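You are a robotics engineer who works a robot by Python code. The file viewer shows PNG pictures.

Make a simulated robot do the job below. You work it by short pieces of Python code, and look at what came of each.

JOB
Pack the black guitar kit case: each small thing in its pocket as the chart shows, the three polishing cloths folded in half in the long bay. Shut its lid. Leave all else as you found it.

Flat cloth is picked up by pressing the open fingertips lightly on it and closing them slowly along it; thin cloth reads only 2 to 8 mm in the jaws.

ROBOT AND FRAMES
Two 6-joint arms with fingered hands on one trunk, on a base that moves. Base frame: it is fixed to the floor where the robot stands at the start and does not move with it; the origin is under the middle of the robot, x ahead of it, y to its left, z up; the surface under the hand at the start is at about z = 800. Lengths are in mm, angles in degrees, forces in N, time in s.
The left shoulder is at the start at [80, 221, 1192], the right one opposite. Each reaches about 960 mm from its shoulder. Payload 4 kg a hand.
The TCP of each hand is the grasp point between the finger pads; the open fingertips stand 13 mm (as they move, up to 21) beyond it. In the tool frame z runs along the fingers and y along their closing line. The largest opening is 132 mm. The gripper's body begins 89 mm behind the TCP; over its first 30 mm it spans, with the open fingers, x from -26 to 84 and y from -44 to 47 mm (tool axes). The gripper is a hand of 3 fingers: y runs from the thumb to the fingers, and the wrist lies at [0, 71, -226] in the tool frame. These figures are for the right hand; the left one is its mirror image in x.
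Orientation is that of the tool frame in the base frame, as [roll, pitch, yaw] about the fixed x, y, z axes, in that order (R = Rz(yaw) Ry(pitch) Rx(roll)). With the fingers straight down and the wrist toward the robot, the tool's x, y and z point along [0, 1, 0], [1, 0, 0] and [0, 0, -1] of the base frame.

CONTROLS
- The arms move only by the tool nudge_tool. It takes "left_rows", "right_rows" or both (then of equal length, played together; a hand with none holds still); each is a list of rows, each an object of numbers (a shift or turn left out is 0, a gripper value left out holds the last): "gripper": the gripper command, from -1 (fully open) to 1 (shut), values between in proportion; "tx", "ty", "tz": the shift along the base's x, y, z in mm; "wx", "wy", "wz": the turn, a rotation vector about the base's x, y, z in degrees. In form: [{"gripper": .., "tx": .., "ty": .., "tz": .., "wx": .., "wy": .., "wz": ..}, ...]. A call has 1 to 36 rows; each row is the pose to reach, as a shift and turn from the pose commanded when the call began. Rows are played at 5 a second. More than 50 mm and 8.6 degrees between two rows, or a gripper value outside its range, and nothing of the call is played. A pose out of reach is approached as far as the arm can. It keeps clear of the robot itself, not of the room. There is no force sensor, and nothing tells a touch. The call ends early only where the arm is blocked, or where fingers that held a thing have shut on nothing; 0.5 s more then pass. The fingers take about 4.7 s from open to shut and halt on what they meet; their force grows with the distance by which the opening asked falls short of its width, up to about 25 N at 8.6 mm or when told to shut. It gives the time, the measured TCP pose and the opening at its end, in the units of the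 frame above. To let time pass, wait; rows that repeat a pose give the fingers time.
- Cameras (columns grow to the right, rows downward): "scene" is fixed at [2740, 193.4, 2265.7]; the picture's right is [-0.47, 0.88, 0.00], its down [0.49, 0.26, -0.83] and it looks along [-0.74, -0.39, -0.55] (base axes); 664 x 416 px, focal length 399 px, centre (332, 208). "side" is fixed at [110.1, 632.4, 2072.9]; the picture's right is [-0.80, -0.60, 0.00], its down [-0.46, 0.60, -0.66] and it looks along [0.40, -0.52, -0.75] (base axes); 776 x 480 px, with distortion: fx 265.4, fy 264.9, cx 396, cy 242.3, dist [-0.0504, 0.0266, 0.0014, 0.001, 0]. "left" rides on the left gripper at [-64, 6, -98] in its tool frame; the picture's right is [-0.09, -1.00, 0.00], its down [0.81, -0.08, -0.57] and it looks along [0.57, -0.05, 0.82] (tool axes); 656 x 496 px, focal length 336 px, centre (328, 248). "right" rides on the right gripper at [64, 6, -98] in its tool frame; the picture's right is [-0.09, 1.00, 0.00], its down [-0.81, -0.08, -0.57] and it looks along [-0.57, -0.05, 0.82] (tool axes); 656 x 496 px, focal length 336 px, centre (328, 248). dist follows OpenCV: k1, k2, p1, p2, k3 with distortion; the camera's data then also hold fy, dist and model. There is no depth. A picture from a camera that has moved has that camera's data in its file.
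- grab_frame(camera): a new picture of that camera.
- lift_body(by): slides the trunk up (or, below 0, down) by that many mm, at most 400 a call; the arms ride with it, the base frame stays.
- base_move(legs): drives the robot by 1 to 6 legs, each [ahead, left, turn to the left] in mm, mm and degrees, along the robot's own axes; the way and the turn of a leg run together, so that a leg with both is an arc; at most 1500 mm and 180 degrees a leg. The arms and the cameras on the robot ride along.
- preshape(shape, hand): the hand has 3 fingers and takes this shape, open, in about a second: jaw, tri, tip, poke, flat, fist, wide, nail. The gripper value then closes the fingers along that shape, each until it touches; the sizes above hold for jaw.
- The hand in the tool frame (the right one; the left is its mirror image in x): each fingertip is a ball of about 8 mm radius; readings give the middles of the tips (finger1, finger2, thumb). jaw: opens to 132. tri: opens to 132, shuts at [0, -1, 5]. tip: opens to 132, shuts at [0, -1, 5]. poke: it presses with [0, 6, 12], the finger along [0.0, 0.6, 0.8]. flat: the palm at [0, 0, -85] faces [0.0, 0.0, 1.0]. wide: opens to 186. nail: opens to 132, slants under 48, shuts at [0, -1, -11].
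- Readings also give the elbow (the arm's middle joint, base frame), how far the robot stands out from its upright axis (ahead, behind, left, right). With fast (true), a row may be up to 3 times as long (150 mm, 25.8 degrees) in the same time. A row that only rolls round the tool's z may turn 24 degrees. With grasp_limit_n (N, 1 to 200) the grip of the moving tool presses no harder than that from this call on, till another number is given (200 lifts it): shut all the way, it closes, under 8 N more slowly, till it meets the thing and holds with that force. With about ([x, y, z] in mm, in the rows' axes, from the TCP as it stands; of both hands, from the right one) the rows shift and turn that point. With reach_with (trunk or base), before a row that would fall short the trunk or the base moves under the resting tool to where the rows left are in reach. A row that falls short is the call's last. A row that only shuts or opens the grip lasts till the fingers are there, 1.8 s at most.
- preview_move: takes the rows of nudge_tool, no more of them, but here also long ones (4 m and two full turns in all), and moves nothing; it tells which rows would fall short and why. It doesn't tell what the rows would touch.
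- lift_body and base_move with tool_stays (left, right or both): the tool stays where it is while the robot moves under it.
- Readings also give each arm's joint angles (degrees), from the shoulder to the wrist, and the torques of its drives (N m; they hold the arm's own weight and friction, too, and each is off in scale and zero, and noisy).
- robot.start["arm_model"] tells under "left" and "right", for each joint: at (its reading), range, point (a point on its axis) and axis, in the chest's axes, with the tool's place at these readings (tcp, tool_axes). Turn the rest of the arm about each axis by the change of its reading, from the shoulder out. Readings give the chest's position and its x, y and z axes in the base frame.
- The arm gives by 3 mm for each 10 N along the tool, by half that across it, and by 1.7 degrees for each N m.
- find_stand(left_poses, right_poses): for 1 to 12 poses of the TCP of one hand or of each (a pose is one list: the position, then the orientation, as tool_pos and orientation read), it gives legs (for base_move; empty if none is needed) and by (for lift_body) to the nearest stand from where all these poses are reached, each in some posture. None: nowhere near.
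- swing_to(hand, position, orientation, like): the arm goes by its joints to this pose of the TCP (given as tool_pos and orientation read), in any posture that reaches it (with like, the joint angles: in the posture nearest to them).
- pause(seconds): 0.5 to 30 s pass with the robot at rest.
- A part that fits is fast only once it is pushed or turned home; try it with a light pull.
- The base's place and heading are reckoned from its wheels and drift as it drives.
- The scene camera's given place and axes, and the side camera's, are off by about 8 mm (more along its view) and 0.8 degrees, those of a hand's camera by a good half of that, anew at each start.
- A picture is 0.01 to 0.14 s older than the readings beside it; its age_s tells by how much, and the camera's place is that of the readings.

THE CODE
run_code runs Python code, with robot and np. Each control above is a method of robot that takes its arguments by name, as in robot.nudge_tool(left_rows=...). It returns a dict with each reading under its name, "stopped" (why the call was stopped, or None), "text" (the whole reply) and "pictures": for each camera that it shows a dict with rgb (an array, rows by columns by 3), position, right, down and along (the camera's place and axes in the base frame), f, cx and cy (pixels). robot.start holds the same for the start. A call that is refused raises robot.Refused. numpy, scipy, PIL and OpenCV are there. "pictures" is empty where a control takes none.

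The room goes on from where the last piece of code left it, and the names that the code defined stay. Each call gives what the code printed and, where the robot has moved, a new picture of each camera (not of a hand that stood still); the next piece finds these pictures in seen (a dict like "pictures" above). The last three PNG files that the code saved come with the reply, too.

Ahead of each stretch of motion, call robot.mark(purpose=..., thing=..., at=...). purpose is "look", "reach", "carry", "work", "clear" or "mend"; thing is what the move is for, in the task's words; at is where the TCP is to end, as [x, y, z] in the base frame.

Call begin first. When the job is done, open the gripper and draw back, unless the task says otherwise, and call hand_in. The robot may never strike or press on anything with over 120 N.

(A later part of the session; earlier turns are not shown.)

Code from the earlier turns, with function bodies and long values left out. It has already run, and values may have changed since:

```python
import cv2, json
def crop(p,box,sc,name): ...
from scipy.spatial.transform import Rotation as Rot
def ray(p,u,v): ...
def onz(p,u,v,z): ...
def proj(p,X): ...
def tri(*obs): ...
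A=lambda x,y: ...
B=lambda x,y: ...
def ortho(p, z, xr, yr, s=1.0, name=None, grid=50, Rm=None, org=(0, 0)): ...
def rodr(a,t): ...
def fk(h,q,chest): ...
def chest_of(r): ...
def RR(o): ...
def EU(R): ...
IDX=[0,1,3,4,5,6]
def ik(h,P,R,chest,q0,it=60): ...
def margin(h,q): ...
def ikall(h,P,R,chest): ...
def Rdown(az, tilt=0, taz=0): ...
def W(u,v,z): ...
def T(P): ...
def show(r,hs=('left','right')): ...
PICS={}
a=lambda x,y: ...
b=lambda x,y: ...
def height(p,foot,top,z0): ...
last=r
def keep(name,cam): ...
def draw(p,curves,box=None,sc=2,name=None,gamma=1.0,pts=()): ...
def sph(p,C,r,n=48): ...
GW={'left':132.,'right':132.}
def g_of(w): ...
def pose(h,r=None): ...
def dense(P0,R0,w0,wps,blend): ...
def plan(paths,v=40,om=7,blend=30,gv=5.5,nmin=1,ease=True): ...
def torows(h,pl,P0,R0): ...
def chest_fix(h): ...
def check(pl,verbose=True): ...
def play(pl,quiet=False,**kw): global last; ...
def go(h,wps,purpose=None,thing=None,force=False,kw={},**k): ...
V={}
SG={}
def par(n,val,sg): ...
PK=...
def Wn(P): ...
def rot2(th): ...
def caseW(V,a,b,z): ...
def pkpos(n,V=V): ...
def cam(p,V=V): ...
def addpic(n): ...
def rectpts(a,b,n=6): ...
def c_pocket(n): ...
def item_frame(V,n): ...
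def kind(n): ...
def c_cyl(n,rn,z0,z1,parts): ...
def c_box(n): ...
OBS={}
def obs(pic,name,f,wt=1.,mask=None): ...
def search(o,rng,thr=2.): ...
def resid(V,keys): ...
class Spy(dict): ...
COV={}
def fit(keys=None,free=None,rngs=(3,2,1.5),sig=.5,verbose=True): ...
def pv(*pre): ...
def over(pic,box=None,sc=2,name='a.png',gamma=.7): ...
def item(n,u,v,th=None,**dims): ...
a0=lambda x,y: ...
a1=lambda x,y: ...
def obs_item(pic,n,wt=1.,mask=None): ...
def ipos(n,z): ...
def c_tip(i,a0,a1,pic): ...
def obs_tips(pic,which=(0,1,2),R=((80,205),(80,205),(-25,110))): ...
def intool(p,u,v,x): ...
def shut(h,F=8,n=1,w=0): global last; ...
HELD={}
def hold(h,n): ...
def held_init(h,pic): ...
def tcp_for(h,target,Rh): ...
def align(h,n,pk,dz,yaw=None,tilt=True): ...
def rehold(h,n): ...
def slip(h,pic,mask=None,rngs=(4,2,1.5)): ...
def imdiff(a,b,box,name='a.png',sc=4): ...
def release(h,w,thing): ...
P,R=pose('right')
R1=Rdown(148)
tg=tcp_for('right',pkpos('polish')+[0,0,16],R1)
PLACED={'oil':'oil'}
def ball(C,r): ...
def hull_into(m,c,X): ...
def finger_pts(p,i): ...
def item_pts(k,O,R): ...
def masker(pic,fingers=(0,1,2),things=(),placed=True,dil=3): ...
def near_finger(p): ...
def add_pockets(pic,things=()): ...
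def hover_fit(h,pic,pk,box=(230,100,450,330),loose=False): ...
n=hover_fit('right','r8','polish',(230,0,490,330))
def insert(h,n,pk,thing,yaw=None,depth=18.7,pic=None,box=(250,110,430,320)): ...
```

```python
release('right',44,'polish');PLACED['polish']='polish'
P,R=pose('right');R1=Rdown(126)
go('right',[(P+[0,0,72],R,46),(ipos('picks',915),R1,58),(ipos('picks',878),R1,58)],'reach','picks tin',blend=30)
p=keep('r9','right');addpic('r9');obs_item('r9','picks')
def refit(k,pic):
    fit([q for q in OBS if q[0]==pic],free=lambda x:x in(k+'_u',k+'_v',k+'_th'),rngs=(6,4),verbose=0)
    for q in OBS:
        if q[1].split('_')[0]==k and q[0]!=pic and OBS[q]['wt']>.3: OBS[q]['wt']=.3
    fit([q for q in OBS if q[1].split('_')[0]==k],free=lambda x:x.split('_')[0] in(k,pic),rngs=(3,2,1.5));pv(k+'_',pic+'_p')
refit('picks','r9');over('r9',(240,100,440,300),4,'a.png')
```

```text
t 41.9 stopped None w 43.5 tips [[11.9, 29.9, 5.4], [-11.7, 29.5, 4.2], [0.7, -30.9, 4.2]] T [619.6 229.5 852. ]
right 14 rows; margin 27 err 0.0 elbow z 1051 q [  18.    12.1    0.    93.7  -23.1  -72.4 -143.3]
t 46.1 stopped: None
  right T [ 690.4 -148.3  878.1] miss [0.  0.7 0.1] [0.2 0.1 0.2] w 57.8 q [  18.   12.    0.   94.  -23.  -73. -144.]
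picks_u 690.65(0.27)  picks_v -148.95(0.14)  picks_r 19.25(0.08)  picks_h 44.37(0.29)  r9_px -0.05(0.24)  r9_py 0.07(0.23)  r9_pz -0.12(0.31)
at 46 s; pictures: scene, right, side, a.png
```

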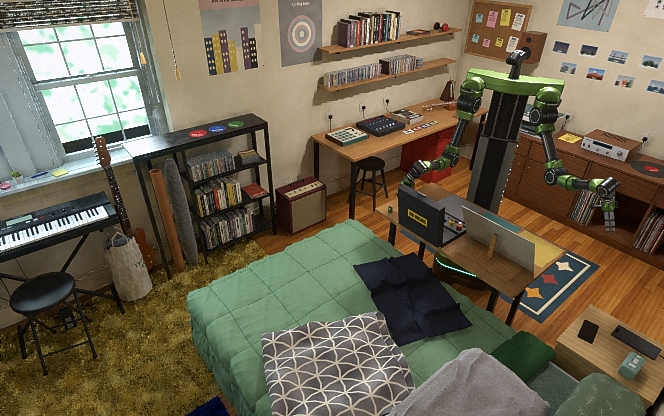

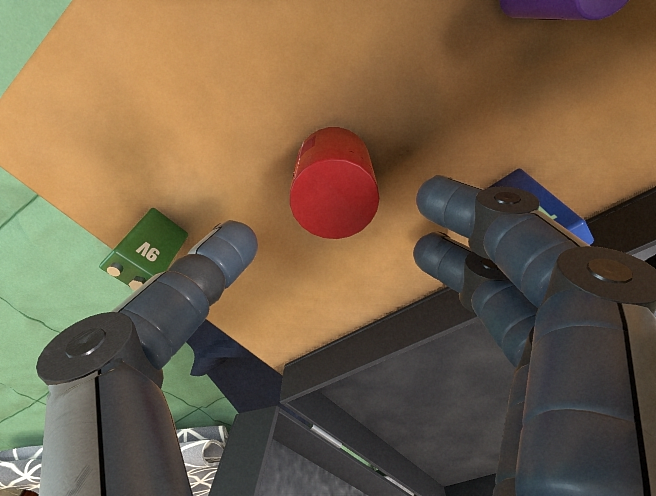

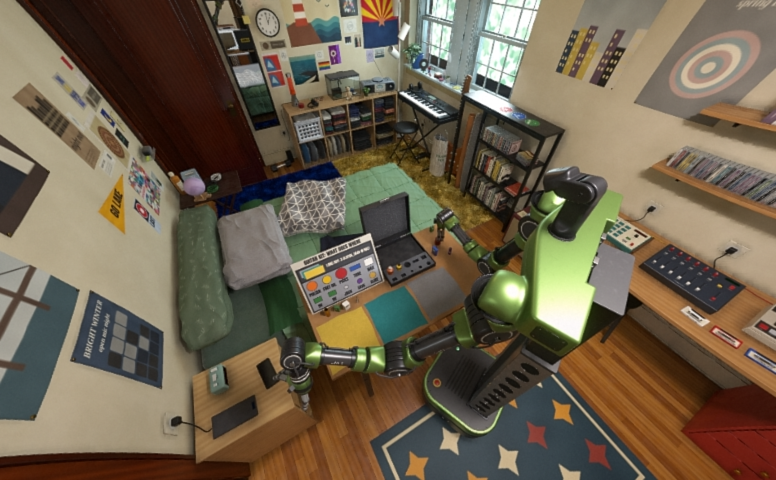

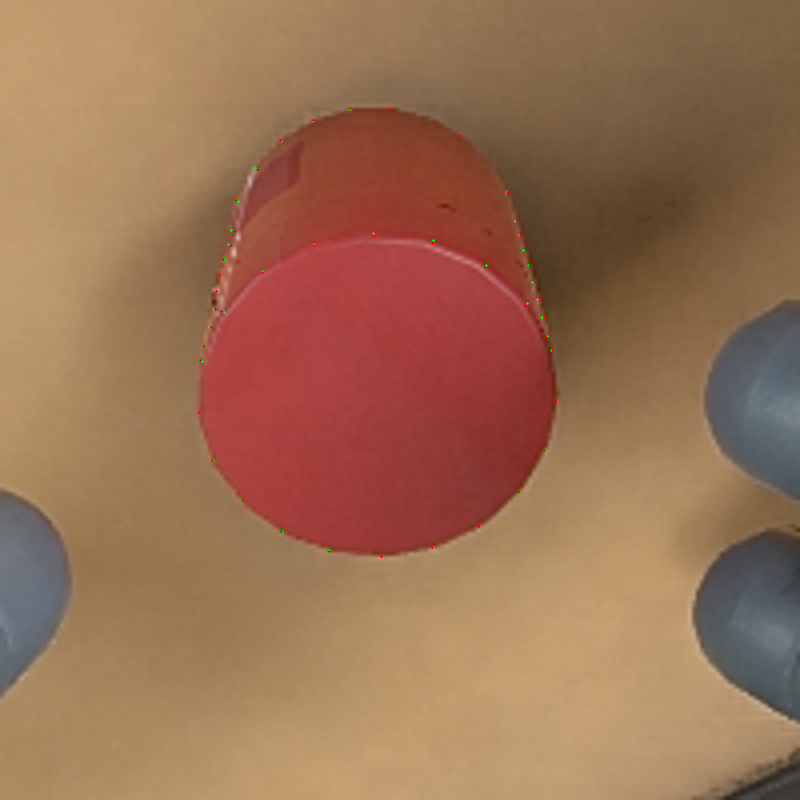

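```python
R1=Rdown(126)
go('right',[(ipos('picks',843)-R1[:,1]*0.8,R1,51)],'reach','picks tin',v=18)
shut('right',8);hold('right','picks')
P,R=pose('right');R1=Rdown(150);tg=tcp_for('right',pkpos('picks')+[0,0,16],R1)
go('right',[(P+[0,0,88],R),(tg+[0,0,45],R1),(tg,R1)],'carry','picks tin',blend=30)
n=hover_fit('right','r10','picks')
```

```text
right 4 rows; margin 29 err 0.0 elbow z 1050 q [  17.9   11.7    0.    88.4  -24.1  -67.2 -140.9]
t 47.3 stopped: None
  right T [ 691.  -150.1  842.8] miss [-0.6 -0.6 -0.2] [0.2 0.2 0.2] w 50.0 q [  18.   12.    0.   88.  -24.  -67. -141.]
t 48.9 stopped None w 33.2 tips [[12.3, 23.0, 4.4], [-12.1, 23.8, 4.5], [0.1, -26.2, 2.7]] T [ 691.2 -150.1  842.7]
right 12 rows; margin 26 err 0.0 elbow z 1051 q [ -13.3   14.5    0.    91.4  -27.3  -75.3 -136.9]
t 51.8 stopped: None
  right T [621.  115.8 883.1] miss [ 0.3  0.7 -0.3] [-0.  -0.2 -0.3] w 33.2 q [ -13.   14.    0.   91.  -28.  -75. -136.]
('r10', 'pk_ears') 14 med 0.61
foot-pocket [ 0.9 -0.5 17.2] axis(T) [-1.3  0.7 57.3] yaw 22.5 pic shift [-0.2 -0.4  0.5] sd [np.float64(0.13), np.float64(0.15), np.float64(0.25), np.float64(0.18), np.float64(0.22)]
in-hand change [ 1.2 -0.8 -1.5]
at 52 s; pictures: scene, right, side, a.png
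```

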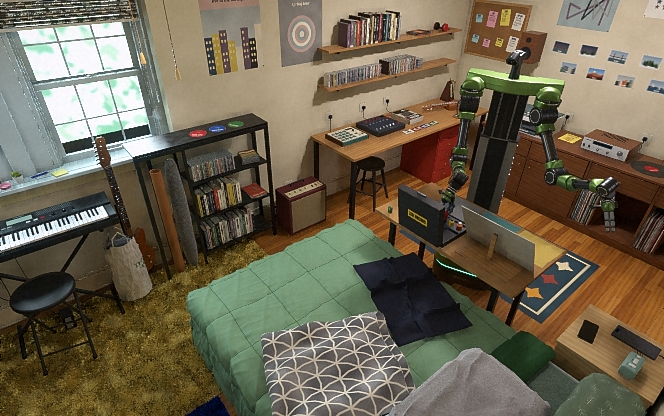

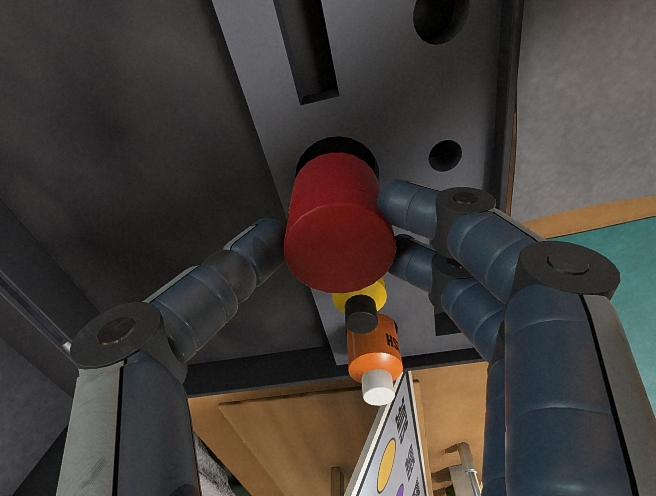

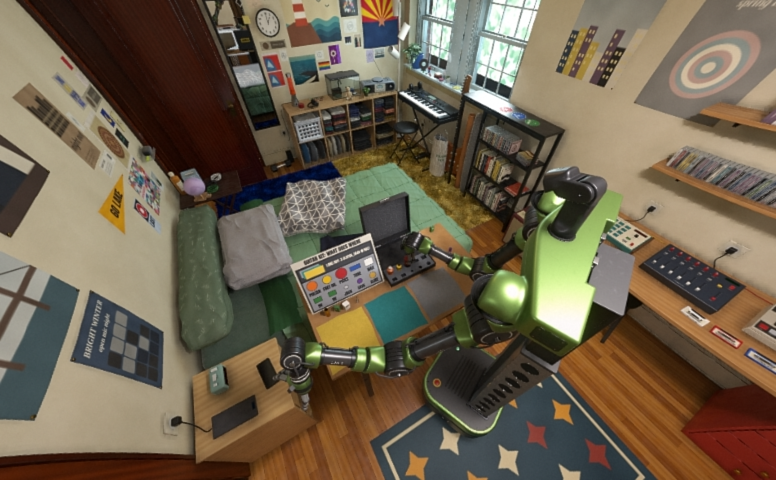

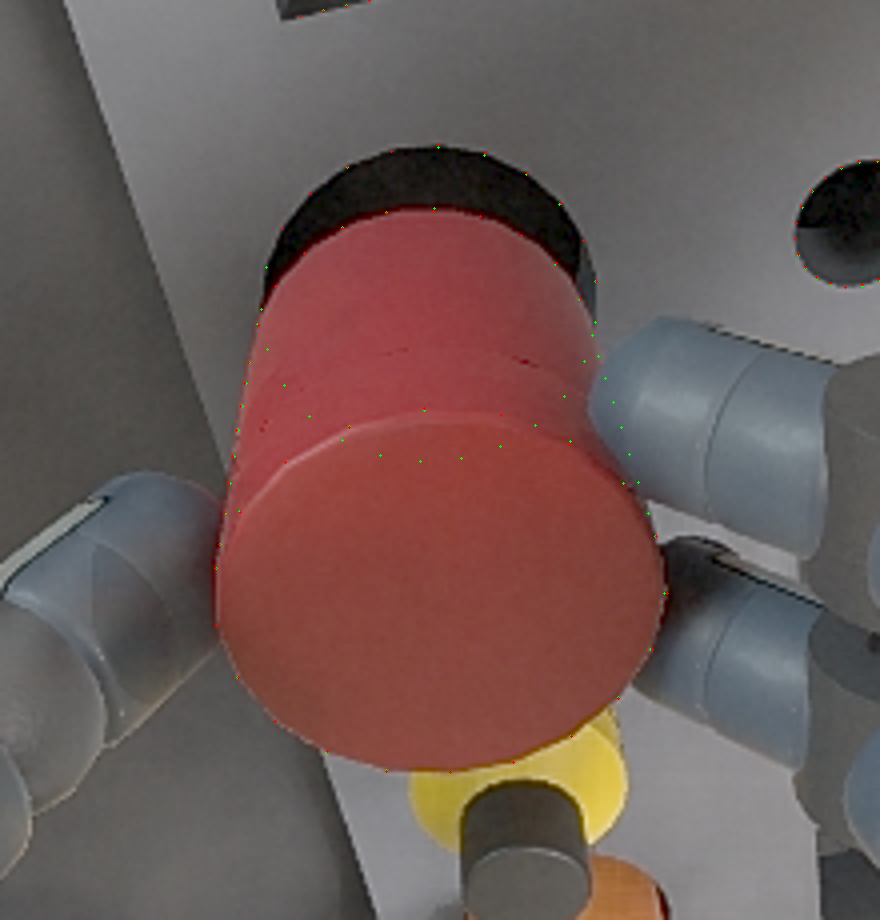

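```python
insert('right',n,'picks','picks tin')
```

```text
right 4 rows; margin 36 err 0.0 elbow z 1056 q [ -12.7   14.5    0.    89.   -26.1  -73.6 -135.9]
t 52.9 stopped: None
  right T [621.  115.9 867.7] miss [ 0.1  0.1 -0.2] [-0.1  0.1  0. ] w 33.2 q [ -13.   14.    0.   89.  -26.  -74. -136.]
t 55.1 stopped: None
  right T [620.5 114.9 848. ] miss [-0.9 -0.6  0.8] [-0.  -0.1  0. ] w 33.2 q [ -13.   14.    0.   86.  -26.  -71. -134.]
at 55 s; pictures: scene, right, side, a.png
```

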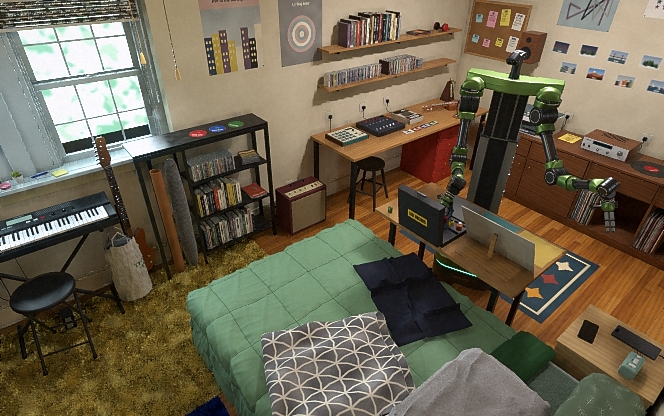

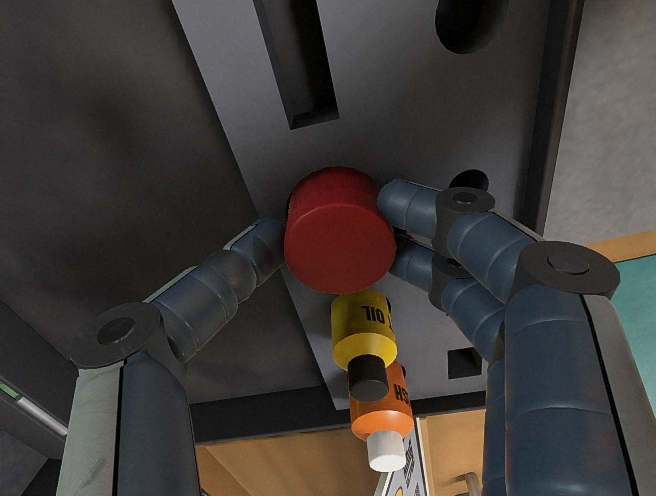

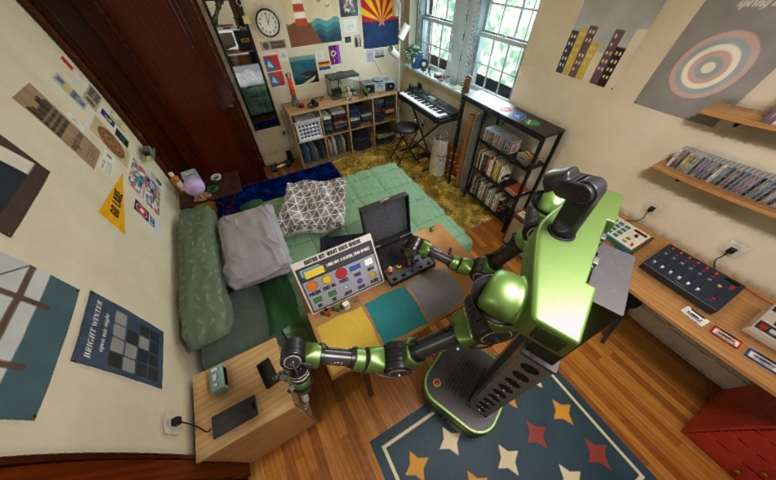

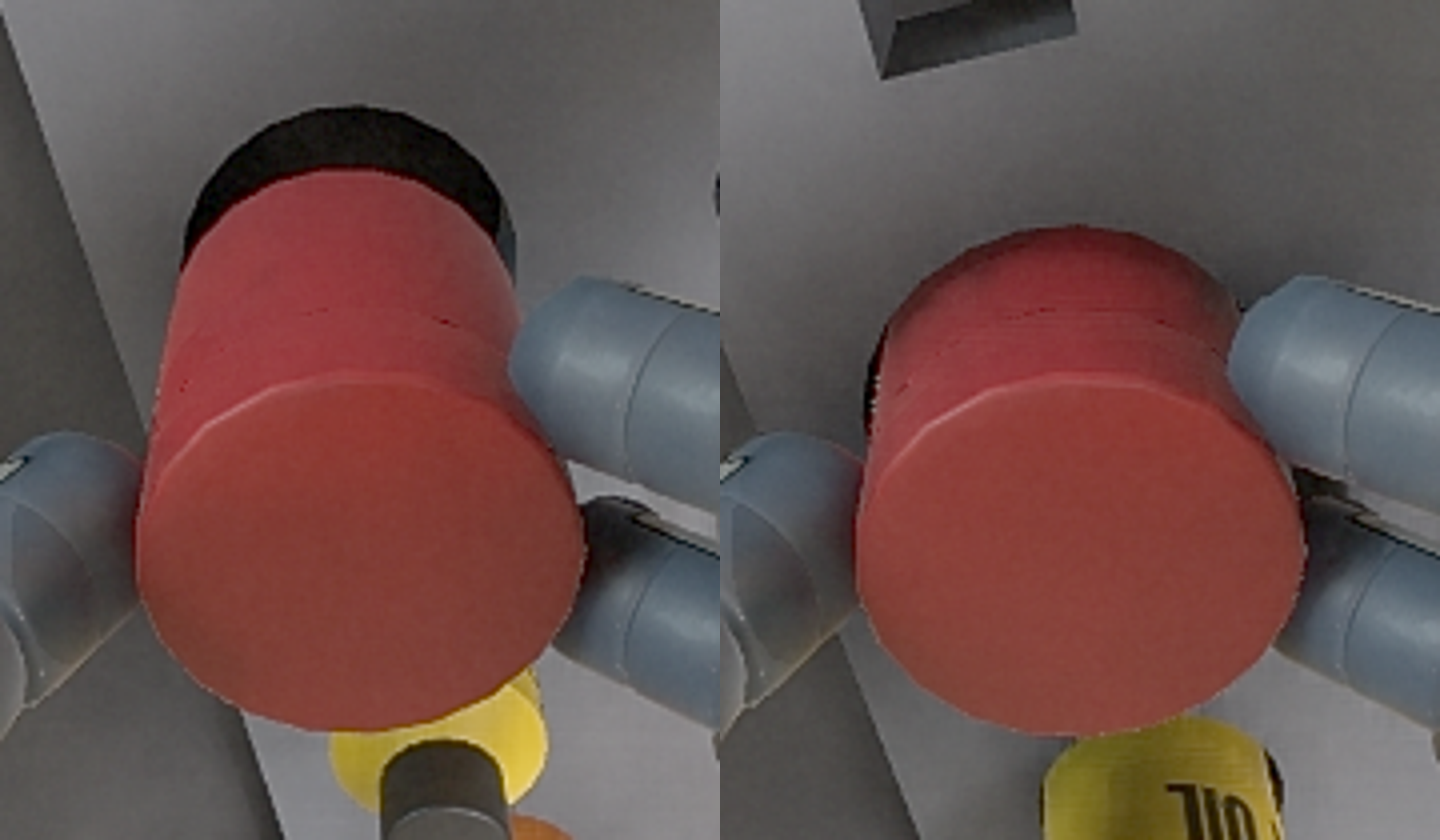

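```python
def Rg(az,roll=0,pitch=0): return Rdown(az)@rodr([0,1,0],np.radians(roll))@rodr([1,0,0],np.radians(pitch))
c=chest_fix('right');qn=last['right_joint angles']
def tryik(h,P,R,q0):
    q,e=ik(h,P,R,chest_fix(h),q0);return ('%3d '%margin(h,q)+str(q.round().astype(int)[IDX].tolist())) if e<1 else '  -'
for roll in(-30,-20,-10,0,10,20,30):
    print(roll,'z',T(Rg(162.3,roll)[:,2]).round(2),'9V',tryik('right',ipos('9V',845),Rg(162.3,roll),[20,25,0,70,-5,-60,-160]),'hov',tryik('right',ipos('9V',930),Rg(162.3,roll),[20,25,0,70,-5,-60,-160]),'pk',tryik('right',pkpos('9Va')+[0,0,25],Rg(157.1,roll),qn))
for roll in(-30,-20,-10,0,10,20,30):
    print(roll,'z',T(Rg(71.5,roll)[:,2]).round(2),'tuner',tryik('right',ipos('tuner',855),Rg(71.5,roll),[20,25,0,70,-35,-90,-90]),'hov',tryik('right',ipos('tuner',905),Rg(71.5,roll),[20,25,0,70,-35,-90,-90]),'pk',tryik('right',pkpos('tuner')+[0,0,35],Rg(157.1,roll),qn))
for roll in(-30,-20,-10,0,10,20,30):
    print(roll,'9V wide',tryik('right',ipos('9V',845),Rg(72.3,roll),[20,25,0,70,-35,-90,-90]),'pk',tryik('right',pkpos('9Va')+[0,0,25],Rg(67.1,roll),[-20,25,0,70,-35,-90,-60]),'hov',tryik('right',pkpos('9Va')+[0,0,100],Rg(67.1,roll),[-20,25,0,70,-35,-90,-60]))
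```

```text
-30 z [-0.1  0.5 -0.9] 9V   - hov   - pk  45 [-17, 7, 91, -9, -49, -127]
-20 z [-0.   0.3 -0.9] 9V   - hov   - pk  46 [-20, 10, 89, -17, -58, -126]
-10 z [-0.   0.2 -1. ] 9V   - hov   - pk  45 [-24, 15, 85, -24, -66, -127]
0 z [ 0.  0. -1.] 9V   - hov   - pk  42 [-27, 19, 79, -31, -72, -128]
10 z [ 0.  -0.2 -1. ] 9V   - hov   - pk  37 [-29, 24, 71, -37, -77, -129]
20 z [ 0.  -0.3 -0.9] 9V   - hov   - pk  34 [-32, 30, 60, -44, -81, -129]
30 z [ 0.1 -0.5 -0.9] 9V   - hov   - pk  32 [-34, 38, 44, -49, -82, -127]
-30 z [ 0.5  0.1 -0.9] tuner  28 [1, -3, 103, -47, -86, -64] hov  23 [1, -2, 110, -47, -92, -70] pk  14 [8, 2, 99, 15, -53, -158]
-20 z [ 0.3  0.  -0.9] tuner  21 [3, 2, 100, -44, -94, -73] hov  15 [3, 3, 107, -44, -100, -79] pk  18 [3, 3, 100, 2, -58, -153]
-10 z [ 0.2  0.  -1. ] tuner  14 [4, 8, 95, -42, -101, -80] hov   8 [4, 9, 101, -43, -107, -86] pk  21 [-2, 6, 99, -9, -64, -151]
0 z [ 0.  0. -1.] tuner   8 [5, 14, 87, -41, -107, -87] hov   2 [5, 15, 94, -42, -113, -92] pk  22 [-6, 9, 96, -20, -69, -149]
10 z [-0.2 -0.  -1. ] tuner   3 [6, 20, 78, -40, -111, -92] hov   - pk  23 [-11, 12, 91, -29, -73, -149]
20 z [-0.3 -0.  -0.9] tuner   0 [7, 26, 67, -39, -115, -96] hov   - pk  23 [-14, 15, 85, -38, -77, -149]
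30 z [-0.5 -0.1 -0.9] tuner   - hov   - pk  23 [-18, 19, 77, -46, -80, -148]
-30 9V wide  47 [19, 20, 72, -43, -68, -72] pk   5 [-35, 25, 65, -45, -110, -29] hov   -
-20 9V wide  40 [19, 26, 66, -41, -75, -78] pk   2 [-32, 29, 63, -40, -113, -36] hov   -
-10 9V wide  34 [19, 33, 56, -40, -80, -83] pk   0 [-29, 33, 57, -34, -115, -42] hov   -
0 9V wide  32 [19, 43, 38, -40, -83, -85] pk   - hov   -
10 9V wide   - pk   2 [-23, 47, 32, -22, -113, -50] hov   -
20 9V wide   - pk   - hov   -
30 9V wide   - pk   - hov   -
at 55 s; pictures: none, as the robot has not moved
```

```python
c=chest_fix('right')
def mg(h,P,R,q0,dz,c=None):
    c=c or chest_fix(h);q,e=ik(h,P,R,(c[0]+[0,0,dz],c[1]),q0);return ('%3d'%margin(h,q)) if e<1 else '  -'
for dz in(0,40,80,120):
  for roll in(0,-10,-20,-30):
    print(dz,roll,'pick',mg('right',ipos('9V',845),Rg(72.3,roll),[20,25,0,70,-35,-90,-90],dz),
      *[ '%s %s'%(k,' '.join(mg('right',pkpos(k)+[0,0,z],Rg(67.1,roll),[-20,25,0,70,-35,-90,-60],dz) for z in(22,58))) for k in('9Va','9Vb')])
```

```text
0 0 pick  32 9Va   0   - 9Vb   -   -
0 -10 pick  34 9Va   0   - 9Vb   -   -
0 -20 pick  40 9Va   2   - 9Vb   1   -
0 -30 pick  47 9Va   5   1 9Vb   5   1
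40 0 pick   - 9Va   8   0 9Vb   2   -
40 -10 pick  40 9Va   7   1 9Vb   4   -
40 -20 pick  45 9Va   8   3 9Vb   7   2
40 -30 pick  52 9Va  10   5 9Vb  10   5
80 0 pick   - 9Va   -   9 9Vb  10   3
80 -10 pick  25 9Va  17   8 9Vb  11   5
80 -20 pick  43 9Va  16   9 9Vb  13   7
80 -30 pick  51 9Va  17  11 9Vb  15  10
120 0 pick   - 9Va   -   - 9Vb  14  11
120 -10 pick   - 9Va   -  18 9Vb  19  11
120 -20 pick  23 9Va   -  17 9Vb  20  13
120 -30 pick  36 9Va  12  18 9Vb  22  16
at 55 s; pictures: none, as the robot has not moved
```

```python
def jplan(h,P,R,q0,w,N):
    c=chest_fix(h);q1,e=ik(h,np.array(P,float),R,c,q0);print('target q',q1,e);assert e<1
    qs=np.array(last[h+'_joint angles'],float);out=[]
    for i in range(1,N+1):
        s=i/N;s=.35*s+.65*(3*s*s-2*s**3);p,Rq,_,_=fk(h,qs+(q1-qs)*s,c);out.append((p,Rq,GW[h]+(w-GW[h])*s))
    return out
def steps(h,pl):
    P,R=pose(h);a=[];b=[]
    for p,r,w in pl: a.append(np.linalg.norm(p-P));b.append(np.degrees(Rot.from_matrix(r@R.T).magnitude()));P,R=p,r
    return round(max(a),1),round(max(b),1)
P,R=pose('right');R1=Rdown(126)
RL=Rg(246,12);print(T(RL[:,2]).round(2))
pll=jplan('left',W(490,550,935),RL,[0,30,0,80,-35,-90,-110],132,22)
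print(steps('left',pll),[T(x[0]).round().tolist() for x in pll[::3]])
check({'left':pll})
print(robot.preview_move(left_rows=torows('left',pll,*pose('left')))['text'])
```

```text
[ 0.2  0.  -1. ]
target q [   3.9   21.3    0.    89.6  -29.9  -81.  -116.6] 0.00010641763828866085
(np.float64(26.5), np.float64(6.9)) [[216.0, 840.0, 1020.0], [260.0, 819.0, 1010.0], [317.0, 782.0, 996.0], [375.0, 731.0, 979.0], [423.0, 673.0, 964.0], [458.0, 619.0, 950.0], [479.0, 575.0, 940.0], [490.0, 550.0, 935.0]]
left 22 rows; margin 0 err 4.2 elbow z 1074 q [   3.9   21.3    0.    89.6  -29.9  -81.  -116.6]
every row is in reach
left fingertips at the last pose, as now bent (base frame): [[630.0, 239.0, 928.0], [651.0, 229.0, 933.0], [701.0, 370.0, 931.0]]
at 55 s; pictures: scene, side
```

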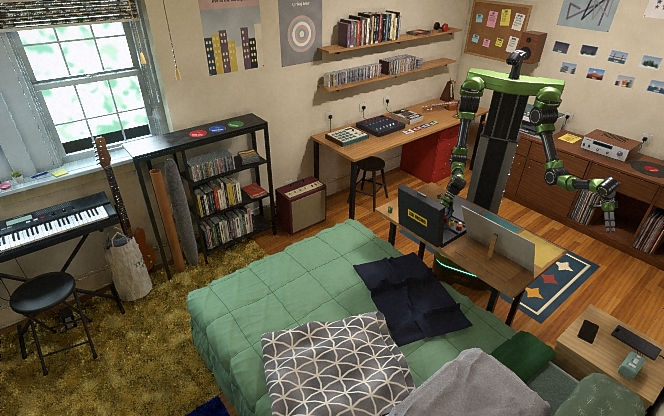

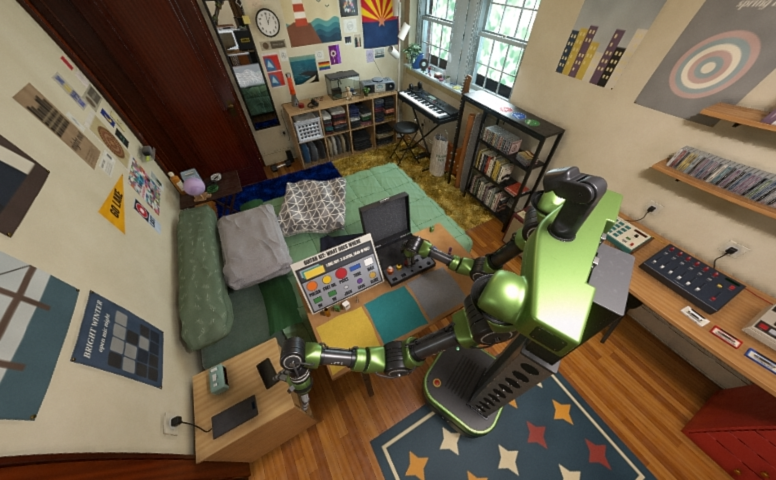

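```python
release('right',49,'picks tin');PLACED['picks']='picks'
P,R=pose('right');R1=Rdown(122)
plr=plan({'right':[(P+[0,0,72],R,49),(ipos('ears',918),R1,36),(ipos('ears',885),R1,36)]},blend=30,nmin=20)['right']
pll=jplan('left',W(490,550,935),RL,[0,30,0,80,-35,-90,-110],132,len(plr));print(steps('left',pll))
check({'right':plr})
robot.mark(purpose='reach',thing='ear plugs (right hand), things before the chart (left hand)',at=plr[-1][0].round(1).tolist())
play({'right':plr,'left':pll})
p=keep('r11','right');addpic('r11');obs_item('r11','ears');refit('ears','r11');over('r11',(240,100,440,300),4,'a.png')
p=keep('l1','left');draw(p,[],(130,100,560,496),3,'b.png',.8);
```

```text
t 56.5 stopped None w 48.5 tips [[11.9, 31.8, 5.8], [-12.1, 32.2, 4.8], [-0.1, -33.4, 4.4]] T [620.3 114.6 847.3]
target q [   3.9   21.3    0.    89.6  -29.9  -80.9 -116.6] 0.00010708506813333863
(np.float64(29.2), np.float64(7.5))
right 20 rows; margin 29 err 0.0 elbow z 1035 q [  18.1   -3.2    0.   113.   -24.7  -77.5 -141.5]
t 61.6 stopped: None
  right T [ 585.5 -164.2  885.2] miss [0.9 0.3 0.2] [-0.2  0.1  0.1] w 38.0 q [  18.   -3.    0.  113.  -25.  -78. -141.]
  left T [489.7 548.2 935.1] miss [-1.  -1.5  0.1] [-0.2  0.2  0.1] w 132.0 q [   4.   21.    0.   90.  -30.  -81. -117.]
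ears_u 584.97(0.19)  ears_v -164.78(0.10)  ears_r 9.04(0.05)  ears_h 52.37(0.32)  r11_px -0.32(0.22)  r11_py -0.26(0.21)  r11_pz -0.25(0.31)
at 62 s; pictures: scene, right, left, side, a.png, b.png
```

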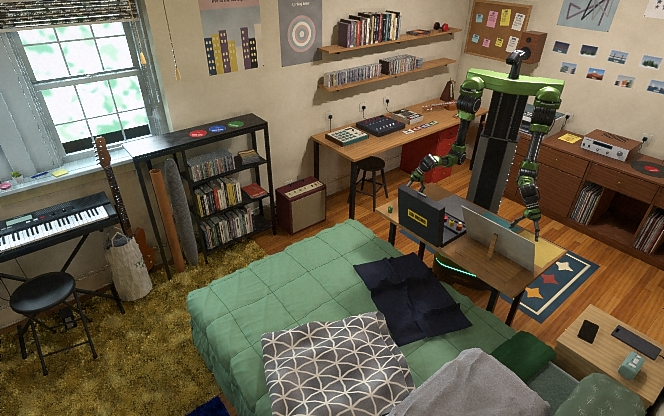

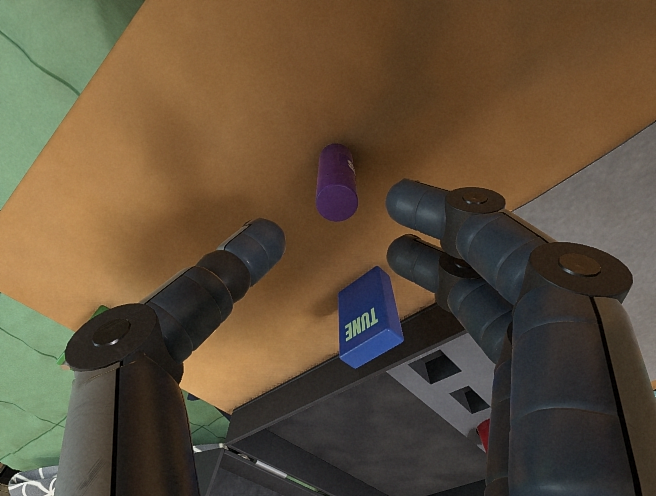

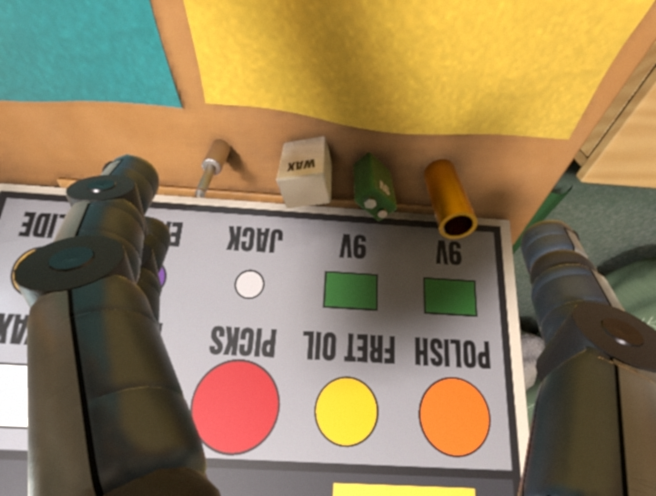

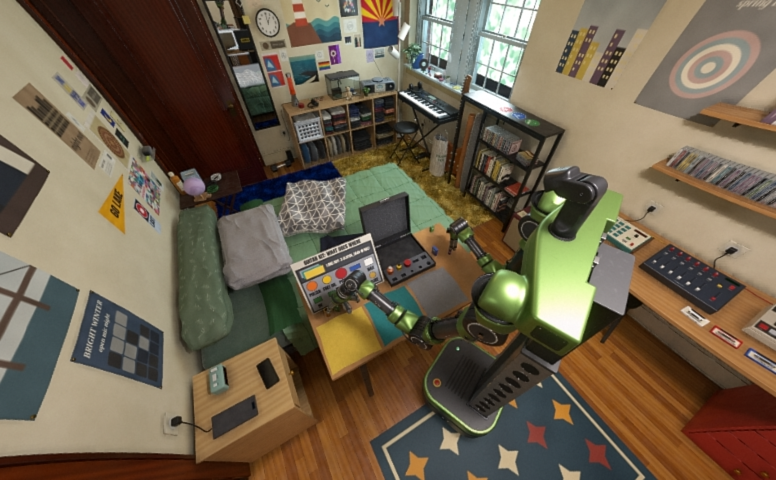

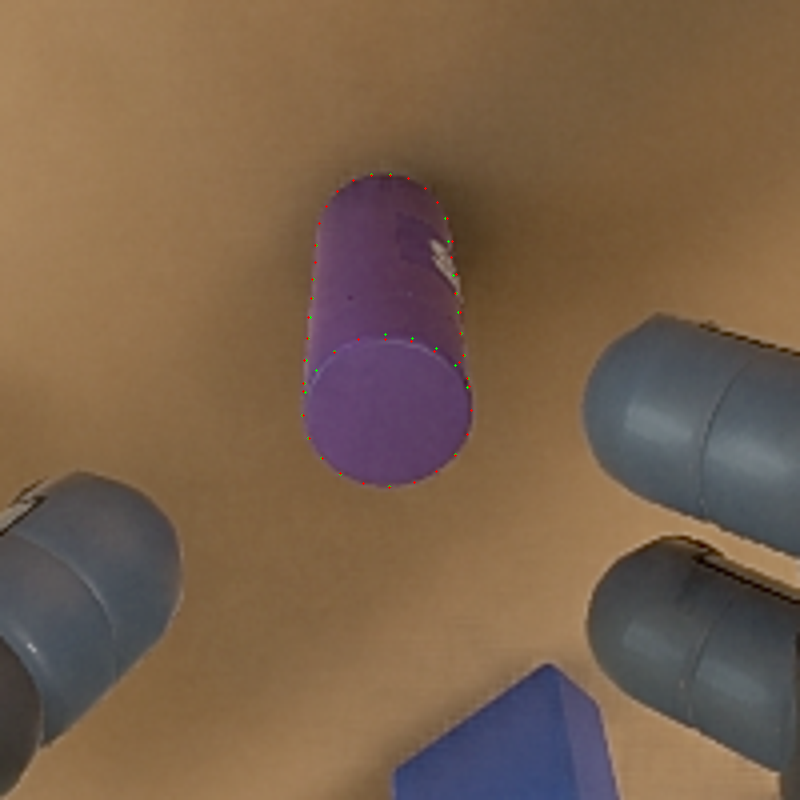

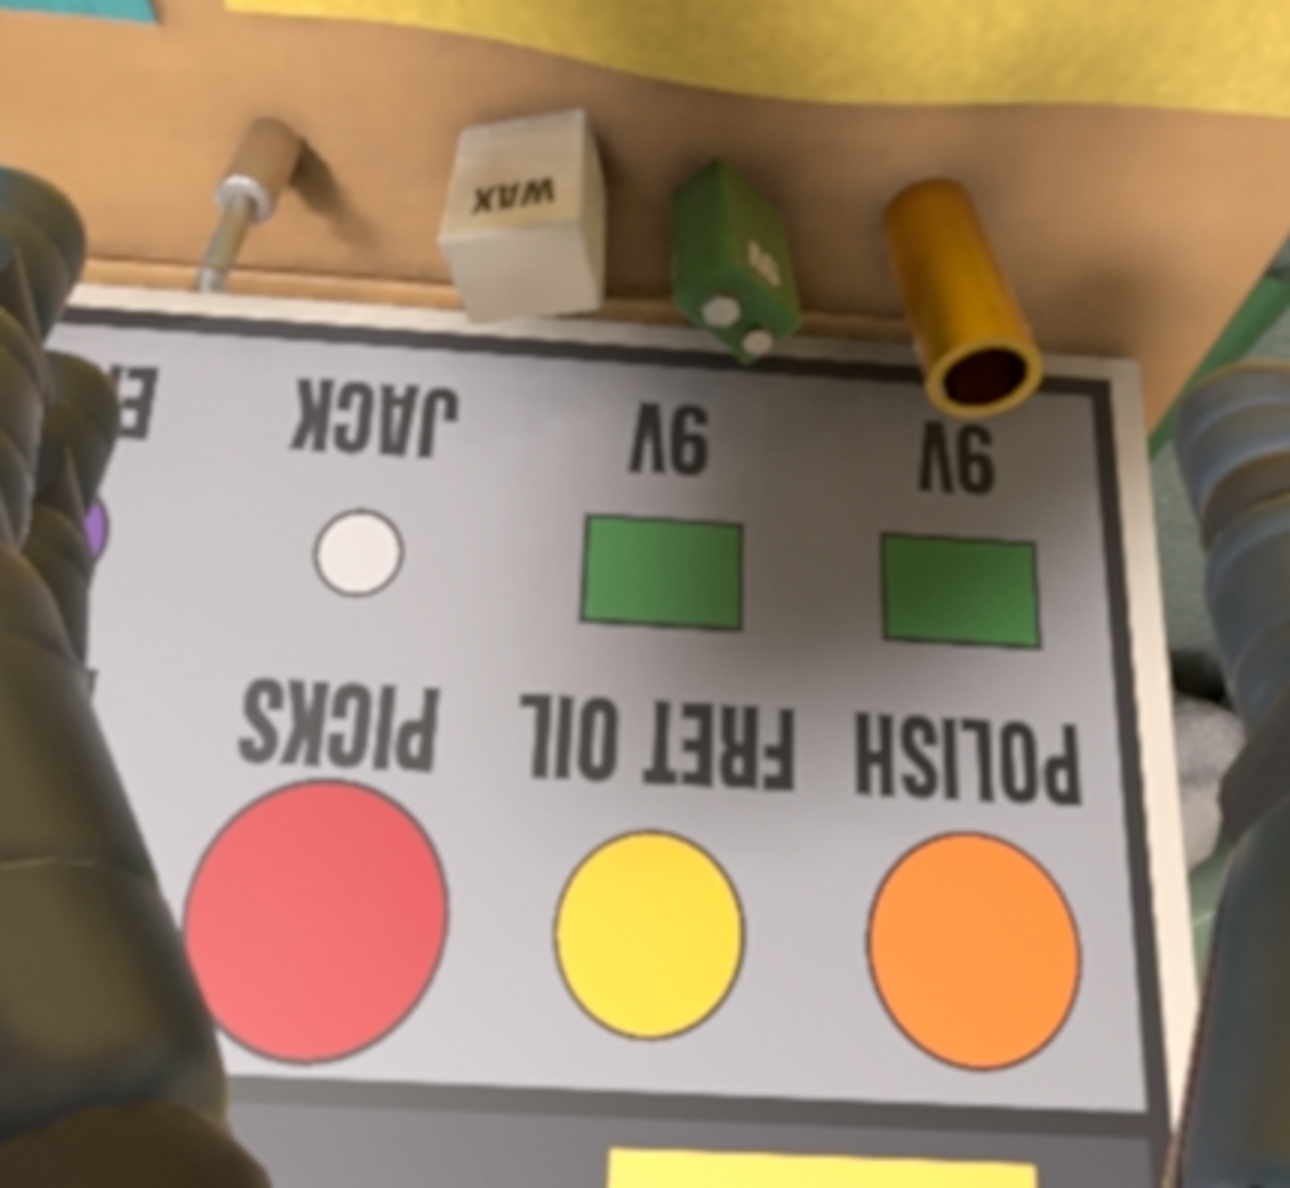

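```python
R1=Rdown(122)
go('right',[(ipos('ears',850.5)-R1[:,1]*1.5,R1,29)],'reach','ear plugs',v=18)
shut('right',7);hold('right','ears')
keep('r12','right')
```

```text
right 4 rows; margin 31 err 0.0 elbow z 1034 q [  18.    -4.     0.   107.9  -25.5  -72.4 -138.9]
t 62.9 stopped: None
  right T [ 586.3 -165.8  850.3] miss [ 0.  -0.3 -0.2] [ 0.2 -0.3  0.1] w 28.2 q [  18.   -4.    0.  108.  -25.  -72. -139.]
t 64.4 stopped None w 11.0 tips [[11.7, 12.5, 5.2], [-11.5, 14.8, 5.5], [-0.5, -12.8, 4.3]] T [ 586.4 -165.8  850.6]
at 64 s; pictures: scene, right, side
```

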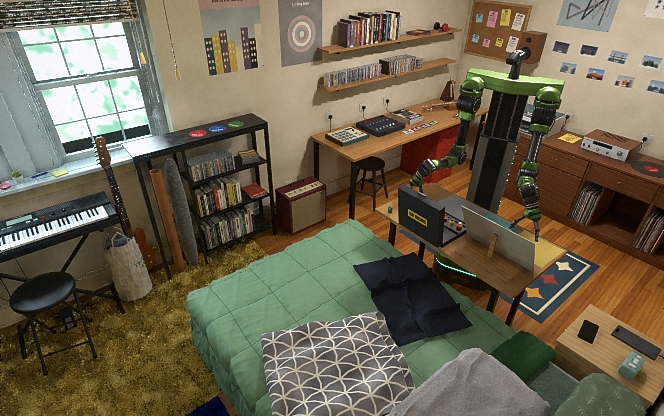

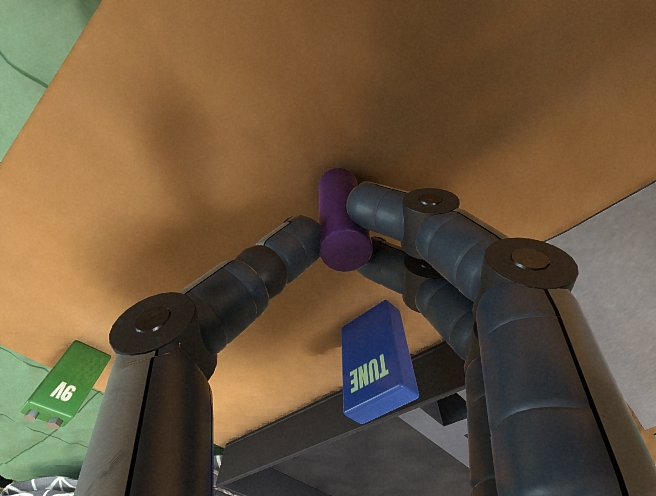

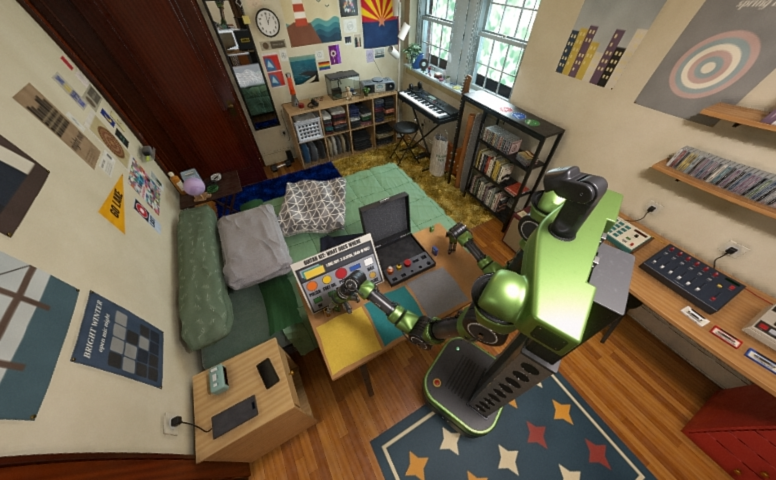

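```python
P,R=pose('right');R1=Rdown(144);tg=tcp_for('right',pkpos('ears')+[0,0,14],R1)
go('right',[(P+[0,0,75],R),(tg+[0,0,32],R1),(tg,R1)],'carry','ear plugs',blend=28,v=36)
n=hover_fit('right','r13','ears')
```

```text
right 11 rows; margin 29 err 0.0 elbow z 1035 q [ -11.9    4.4    0.   105.3  -29.1  -80.8 -134.8]
t 67.2 stopped: None
  right T [570.8  58.4 888.9] miss [ 0.2  0.9 -0.4] [-0.1 -0.1 -0.1] w 10.8 q [ -12.    4.    0.  105.  -29.  -81. -134.]
foot-pocket [ 0.3  0.6 14.2] axis(T) [-1.9  0.3 57.3] yaw 20.7 pic shift [-0.4 -0.3 -0.1] sd [np.float64(0.12), np.float64(0.17), np.float64(0.36), np.float64(0.23), np.float64(0.19)]
in-hand change [ 0.2 -0.5 -0.6]
at 67 s; pictures: scene, right, side, a.png
```

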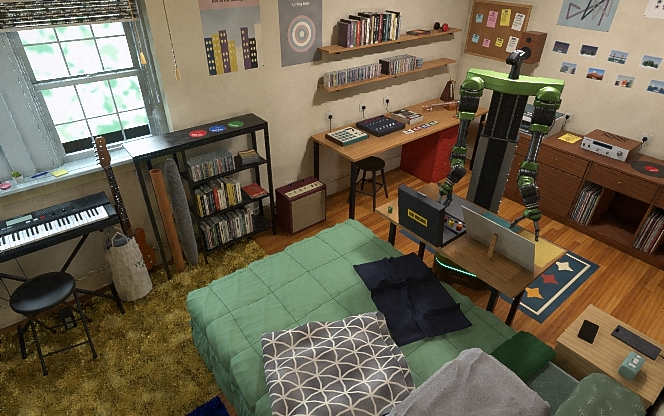

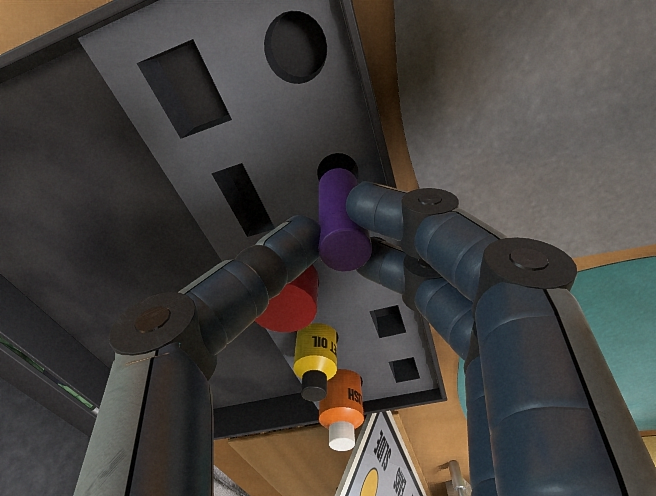

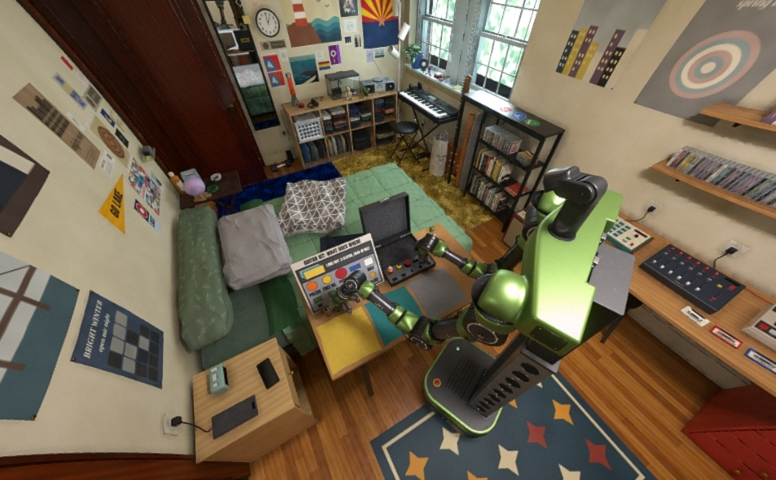

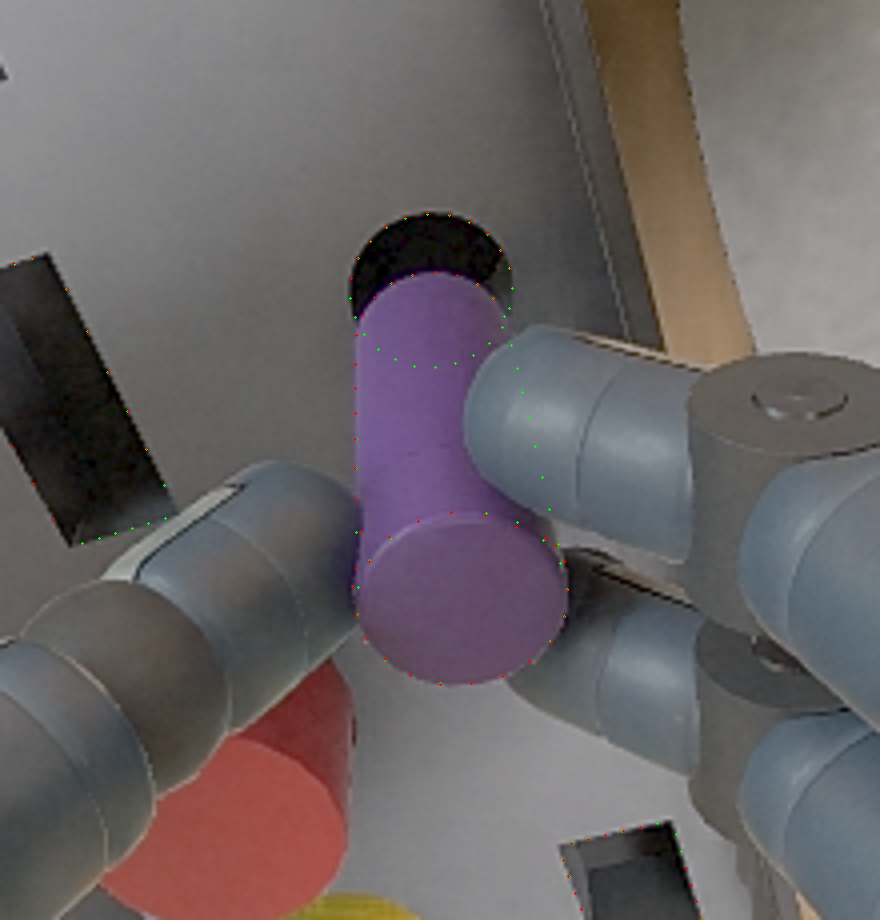

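```python
insert('right',n,'ears','ear plugs',depth=18.2)
addpic('l1');addpic('l0')
V['left_tx']=-7;V['left_ty']=1.5;V['left_tz']=1.5
obs_tips('l1',(2,),R=((90,180),(90,180),(10,110)));obs_tips('l0',(0,1,2),R=((90,180),(90,180),(10,110)))
nf=near_finger(PICS['l1']);obs_tips('l1',(nf,),R=((90,180),(90,180),(10,110)))
fit([k for k in OBS if k[0] in('l0','l1')],free=lambda x:x.startswith('left_t') or '_tip' in x,rngs=(8,5,3,2),verbose=2);pv('left')
over('l0',(0,130,656,400),2.4,'b.png')
c=cam(PICS['l1']);L1=lambda x,y:(130+x/3-.5,100+y/3-.5)
zt=V['zt']
for nm,f,t in(('wax c1',(465,127),(440,240)),('wax c2',(585,108),(582,217)),('9V c',(718,158),(718,265)),('slide',(925,178),(975,338)),('jack',(272,118),(242,175)),('jack pin',(272,118),(211,275))):
    F,Tp=height(c,L1(*f),L1(*t),zt);print(nm,T(F),T(Tp))
print('chart foot',T(onz(c,*L1(100,260),zt)),T(onz(c,*L1(1040,335),zt)),T(onz(c,*L1(1140,358),zt+8)))
```

```text
right 4 rows; margin 34 err 0.0 elbow z 1039 q [ -11.1    5.     0.   102.9  -27.6  -80.3 -134.7]
t 68.3 stopped: None
  right T [572.3  57.1 877.6] miss [-0.  -0.5  0.9] [-0.1  0.1 -0. ] w 10.8 q [ -11.    5.    0.  103.  -28.  -80. -135.]
t 70.0 stopped: None
  right T [571.9  57.8 856.1] miss [-0.   0.3 -0.4] [-0.1  0.1 -0. ] w 10.8 q [ -11.    4.    0.  100.  -28.  -77. -133.]
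('l1', 'thumb') 10 med 1.15
('l0', 'f1') 10 med 0.70
('l0', 'f2') 10 med 0.17
('l0', 'thumb') 10 med 0.37
('l1', 'f1') 10 med 0.15
left_tx -7.64(0.23)  left_rx 0.00(-1.00)  left_ty 2.10(0.21)  left_ry 0.00(-1.00)  left_tz -4.05(0.43)  left_rz 0.00(-1.00)
wax c1 [532.2 511.  802.8] [532.2 510.9 848.3]
wax c2 [524.3 539.1 802.8] [524.3 539.8 846.9]
9V c [534.  572.3 802.8] [534.6 569.9 844.9]
slide [534.  623.7 802.8] [534.9 622.4 861.6]
jack [534.7 465.2 802.8] [534.5 464.7 828. ]
jack pin [534.7 465.2 802.8] [535.8 467.2 861.8]
chart foot [582.1 412.8 802.8] [579.4 672.  802.8] [578.  697.4 810.8]
at 70 s; pictures: scene, right, side, a.png, b.png
```

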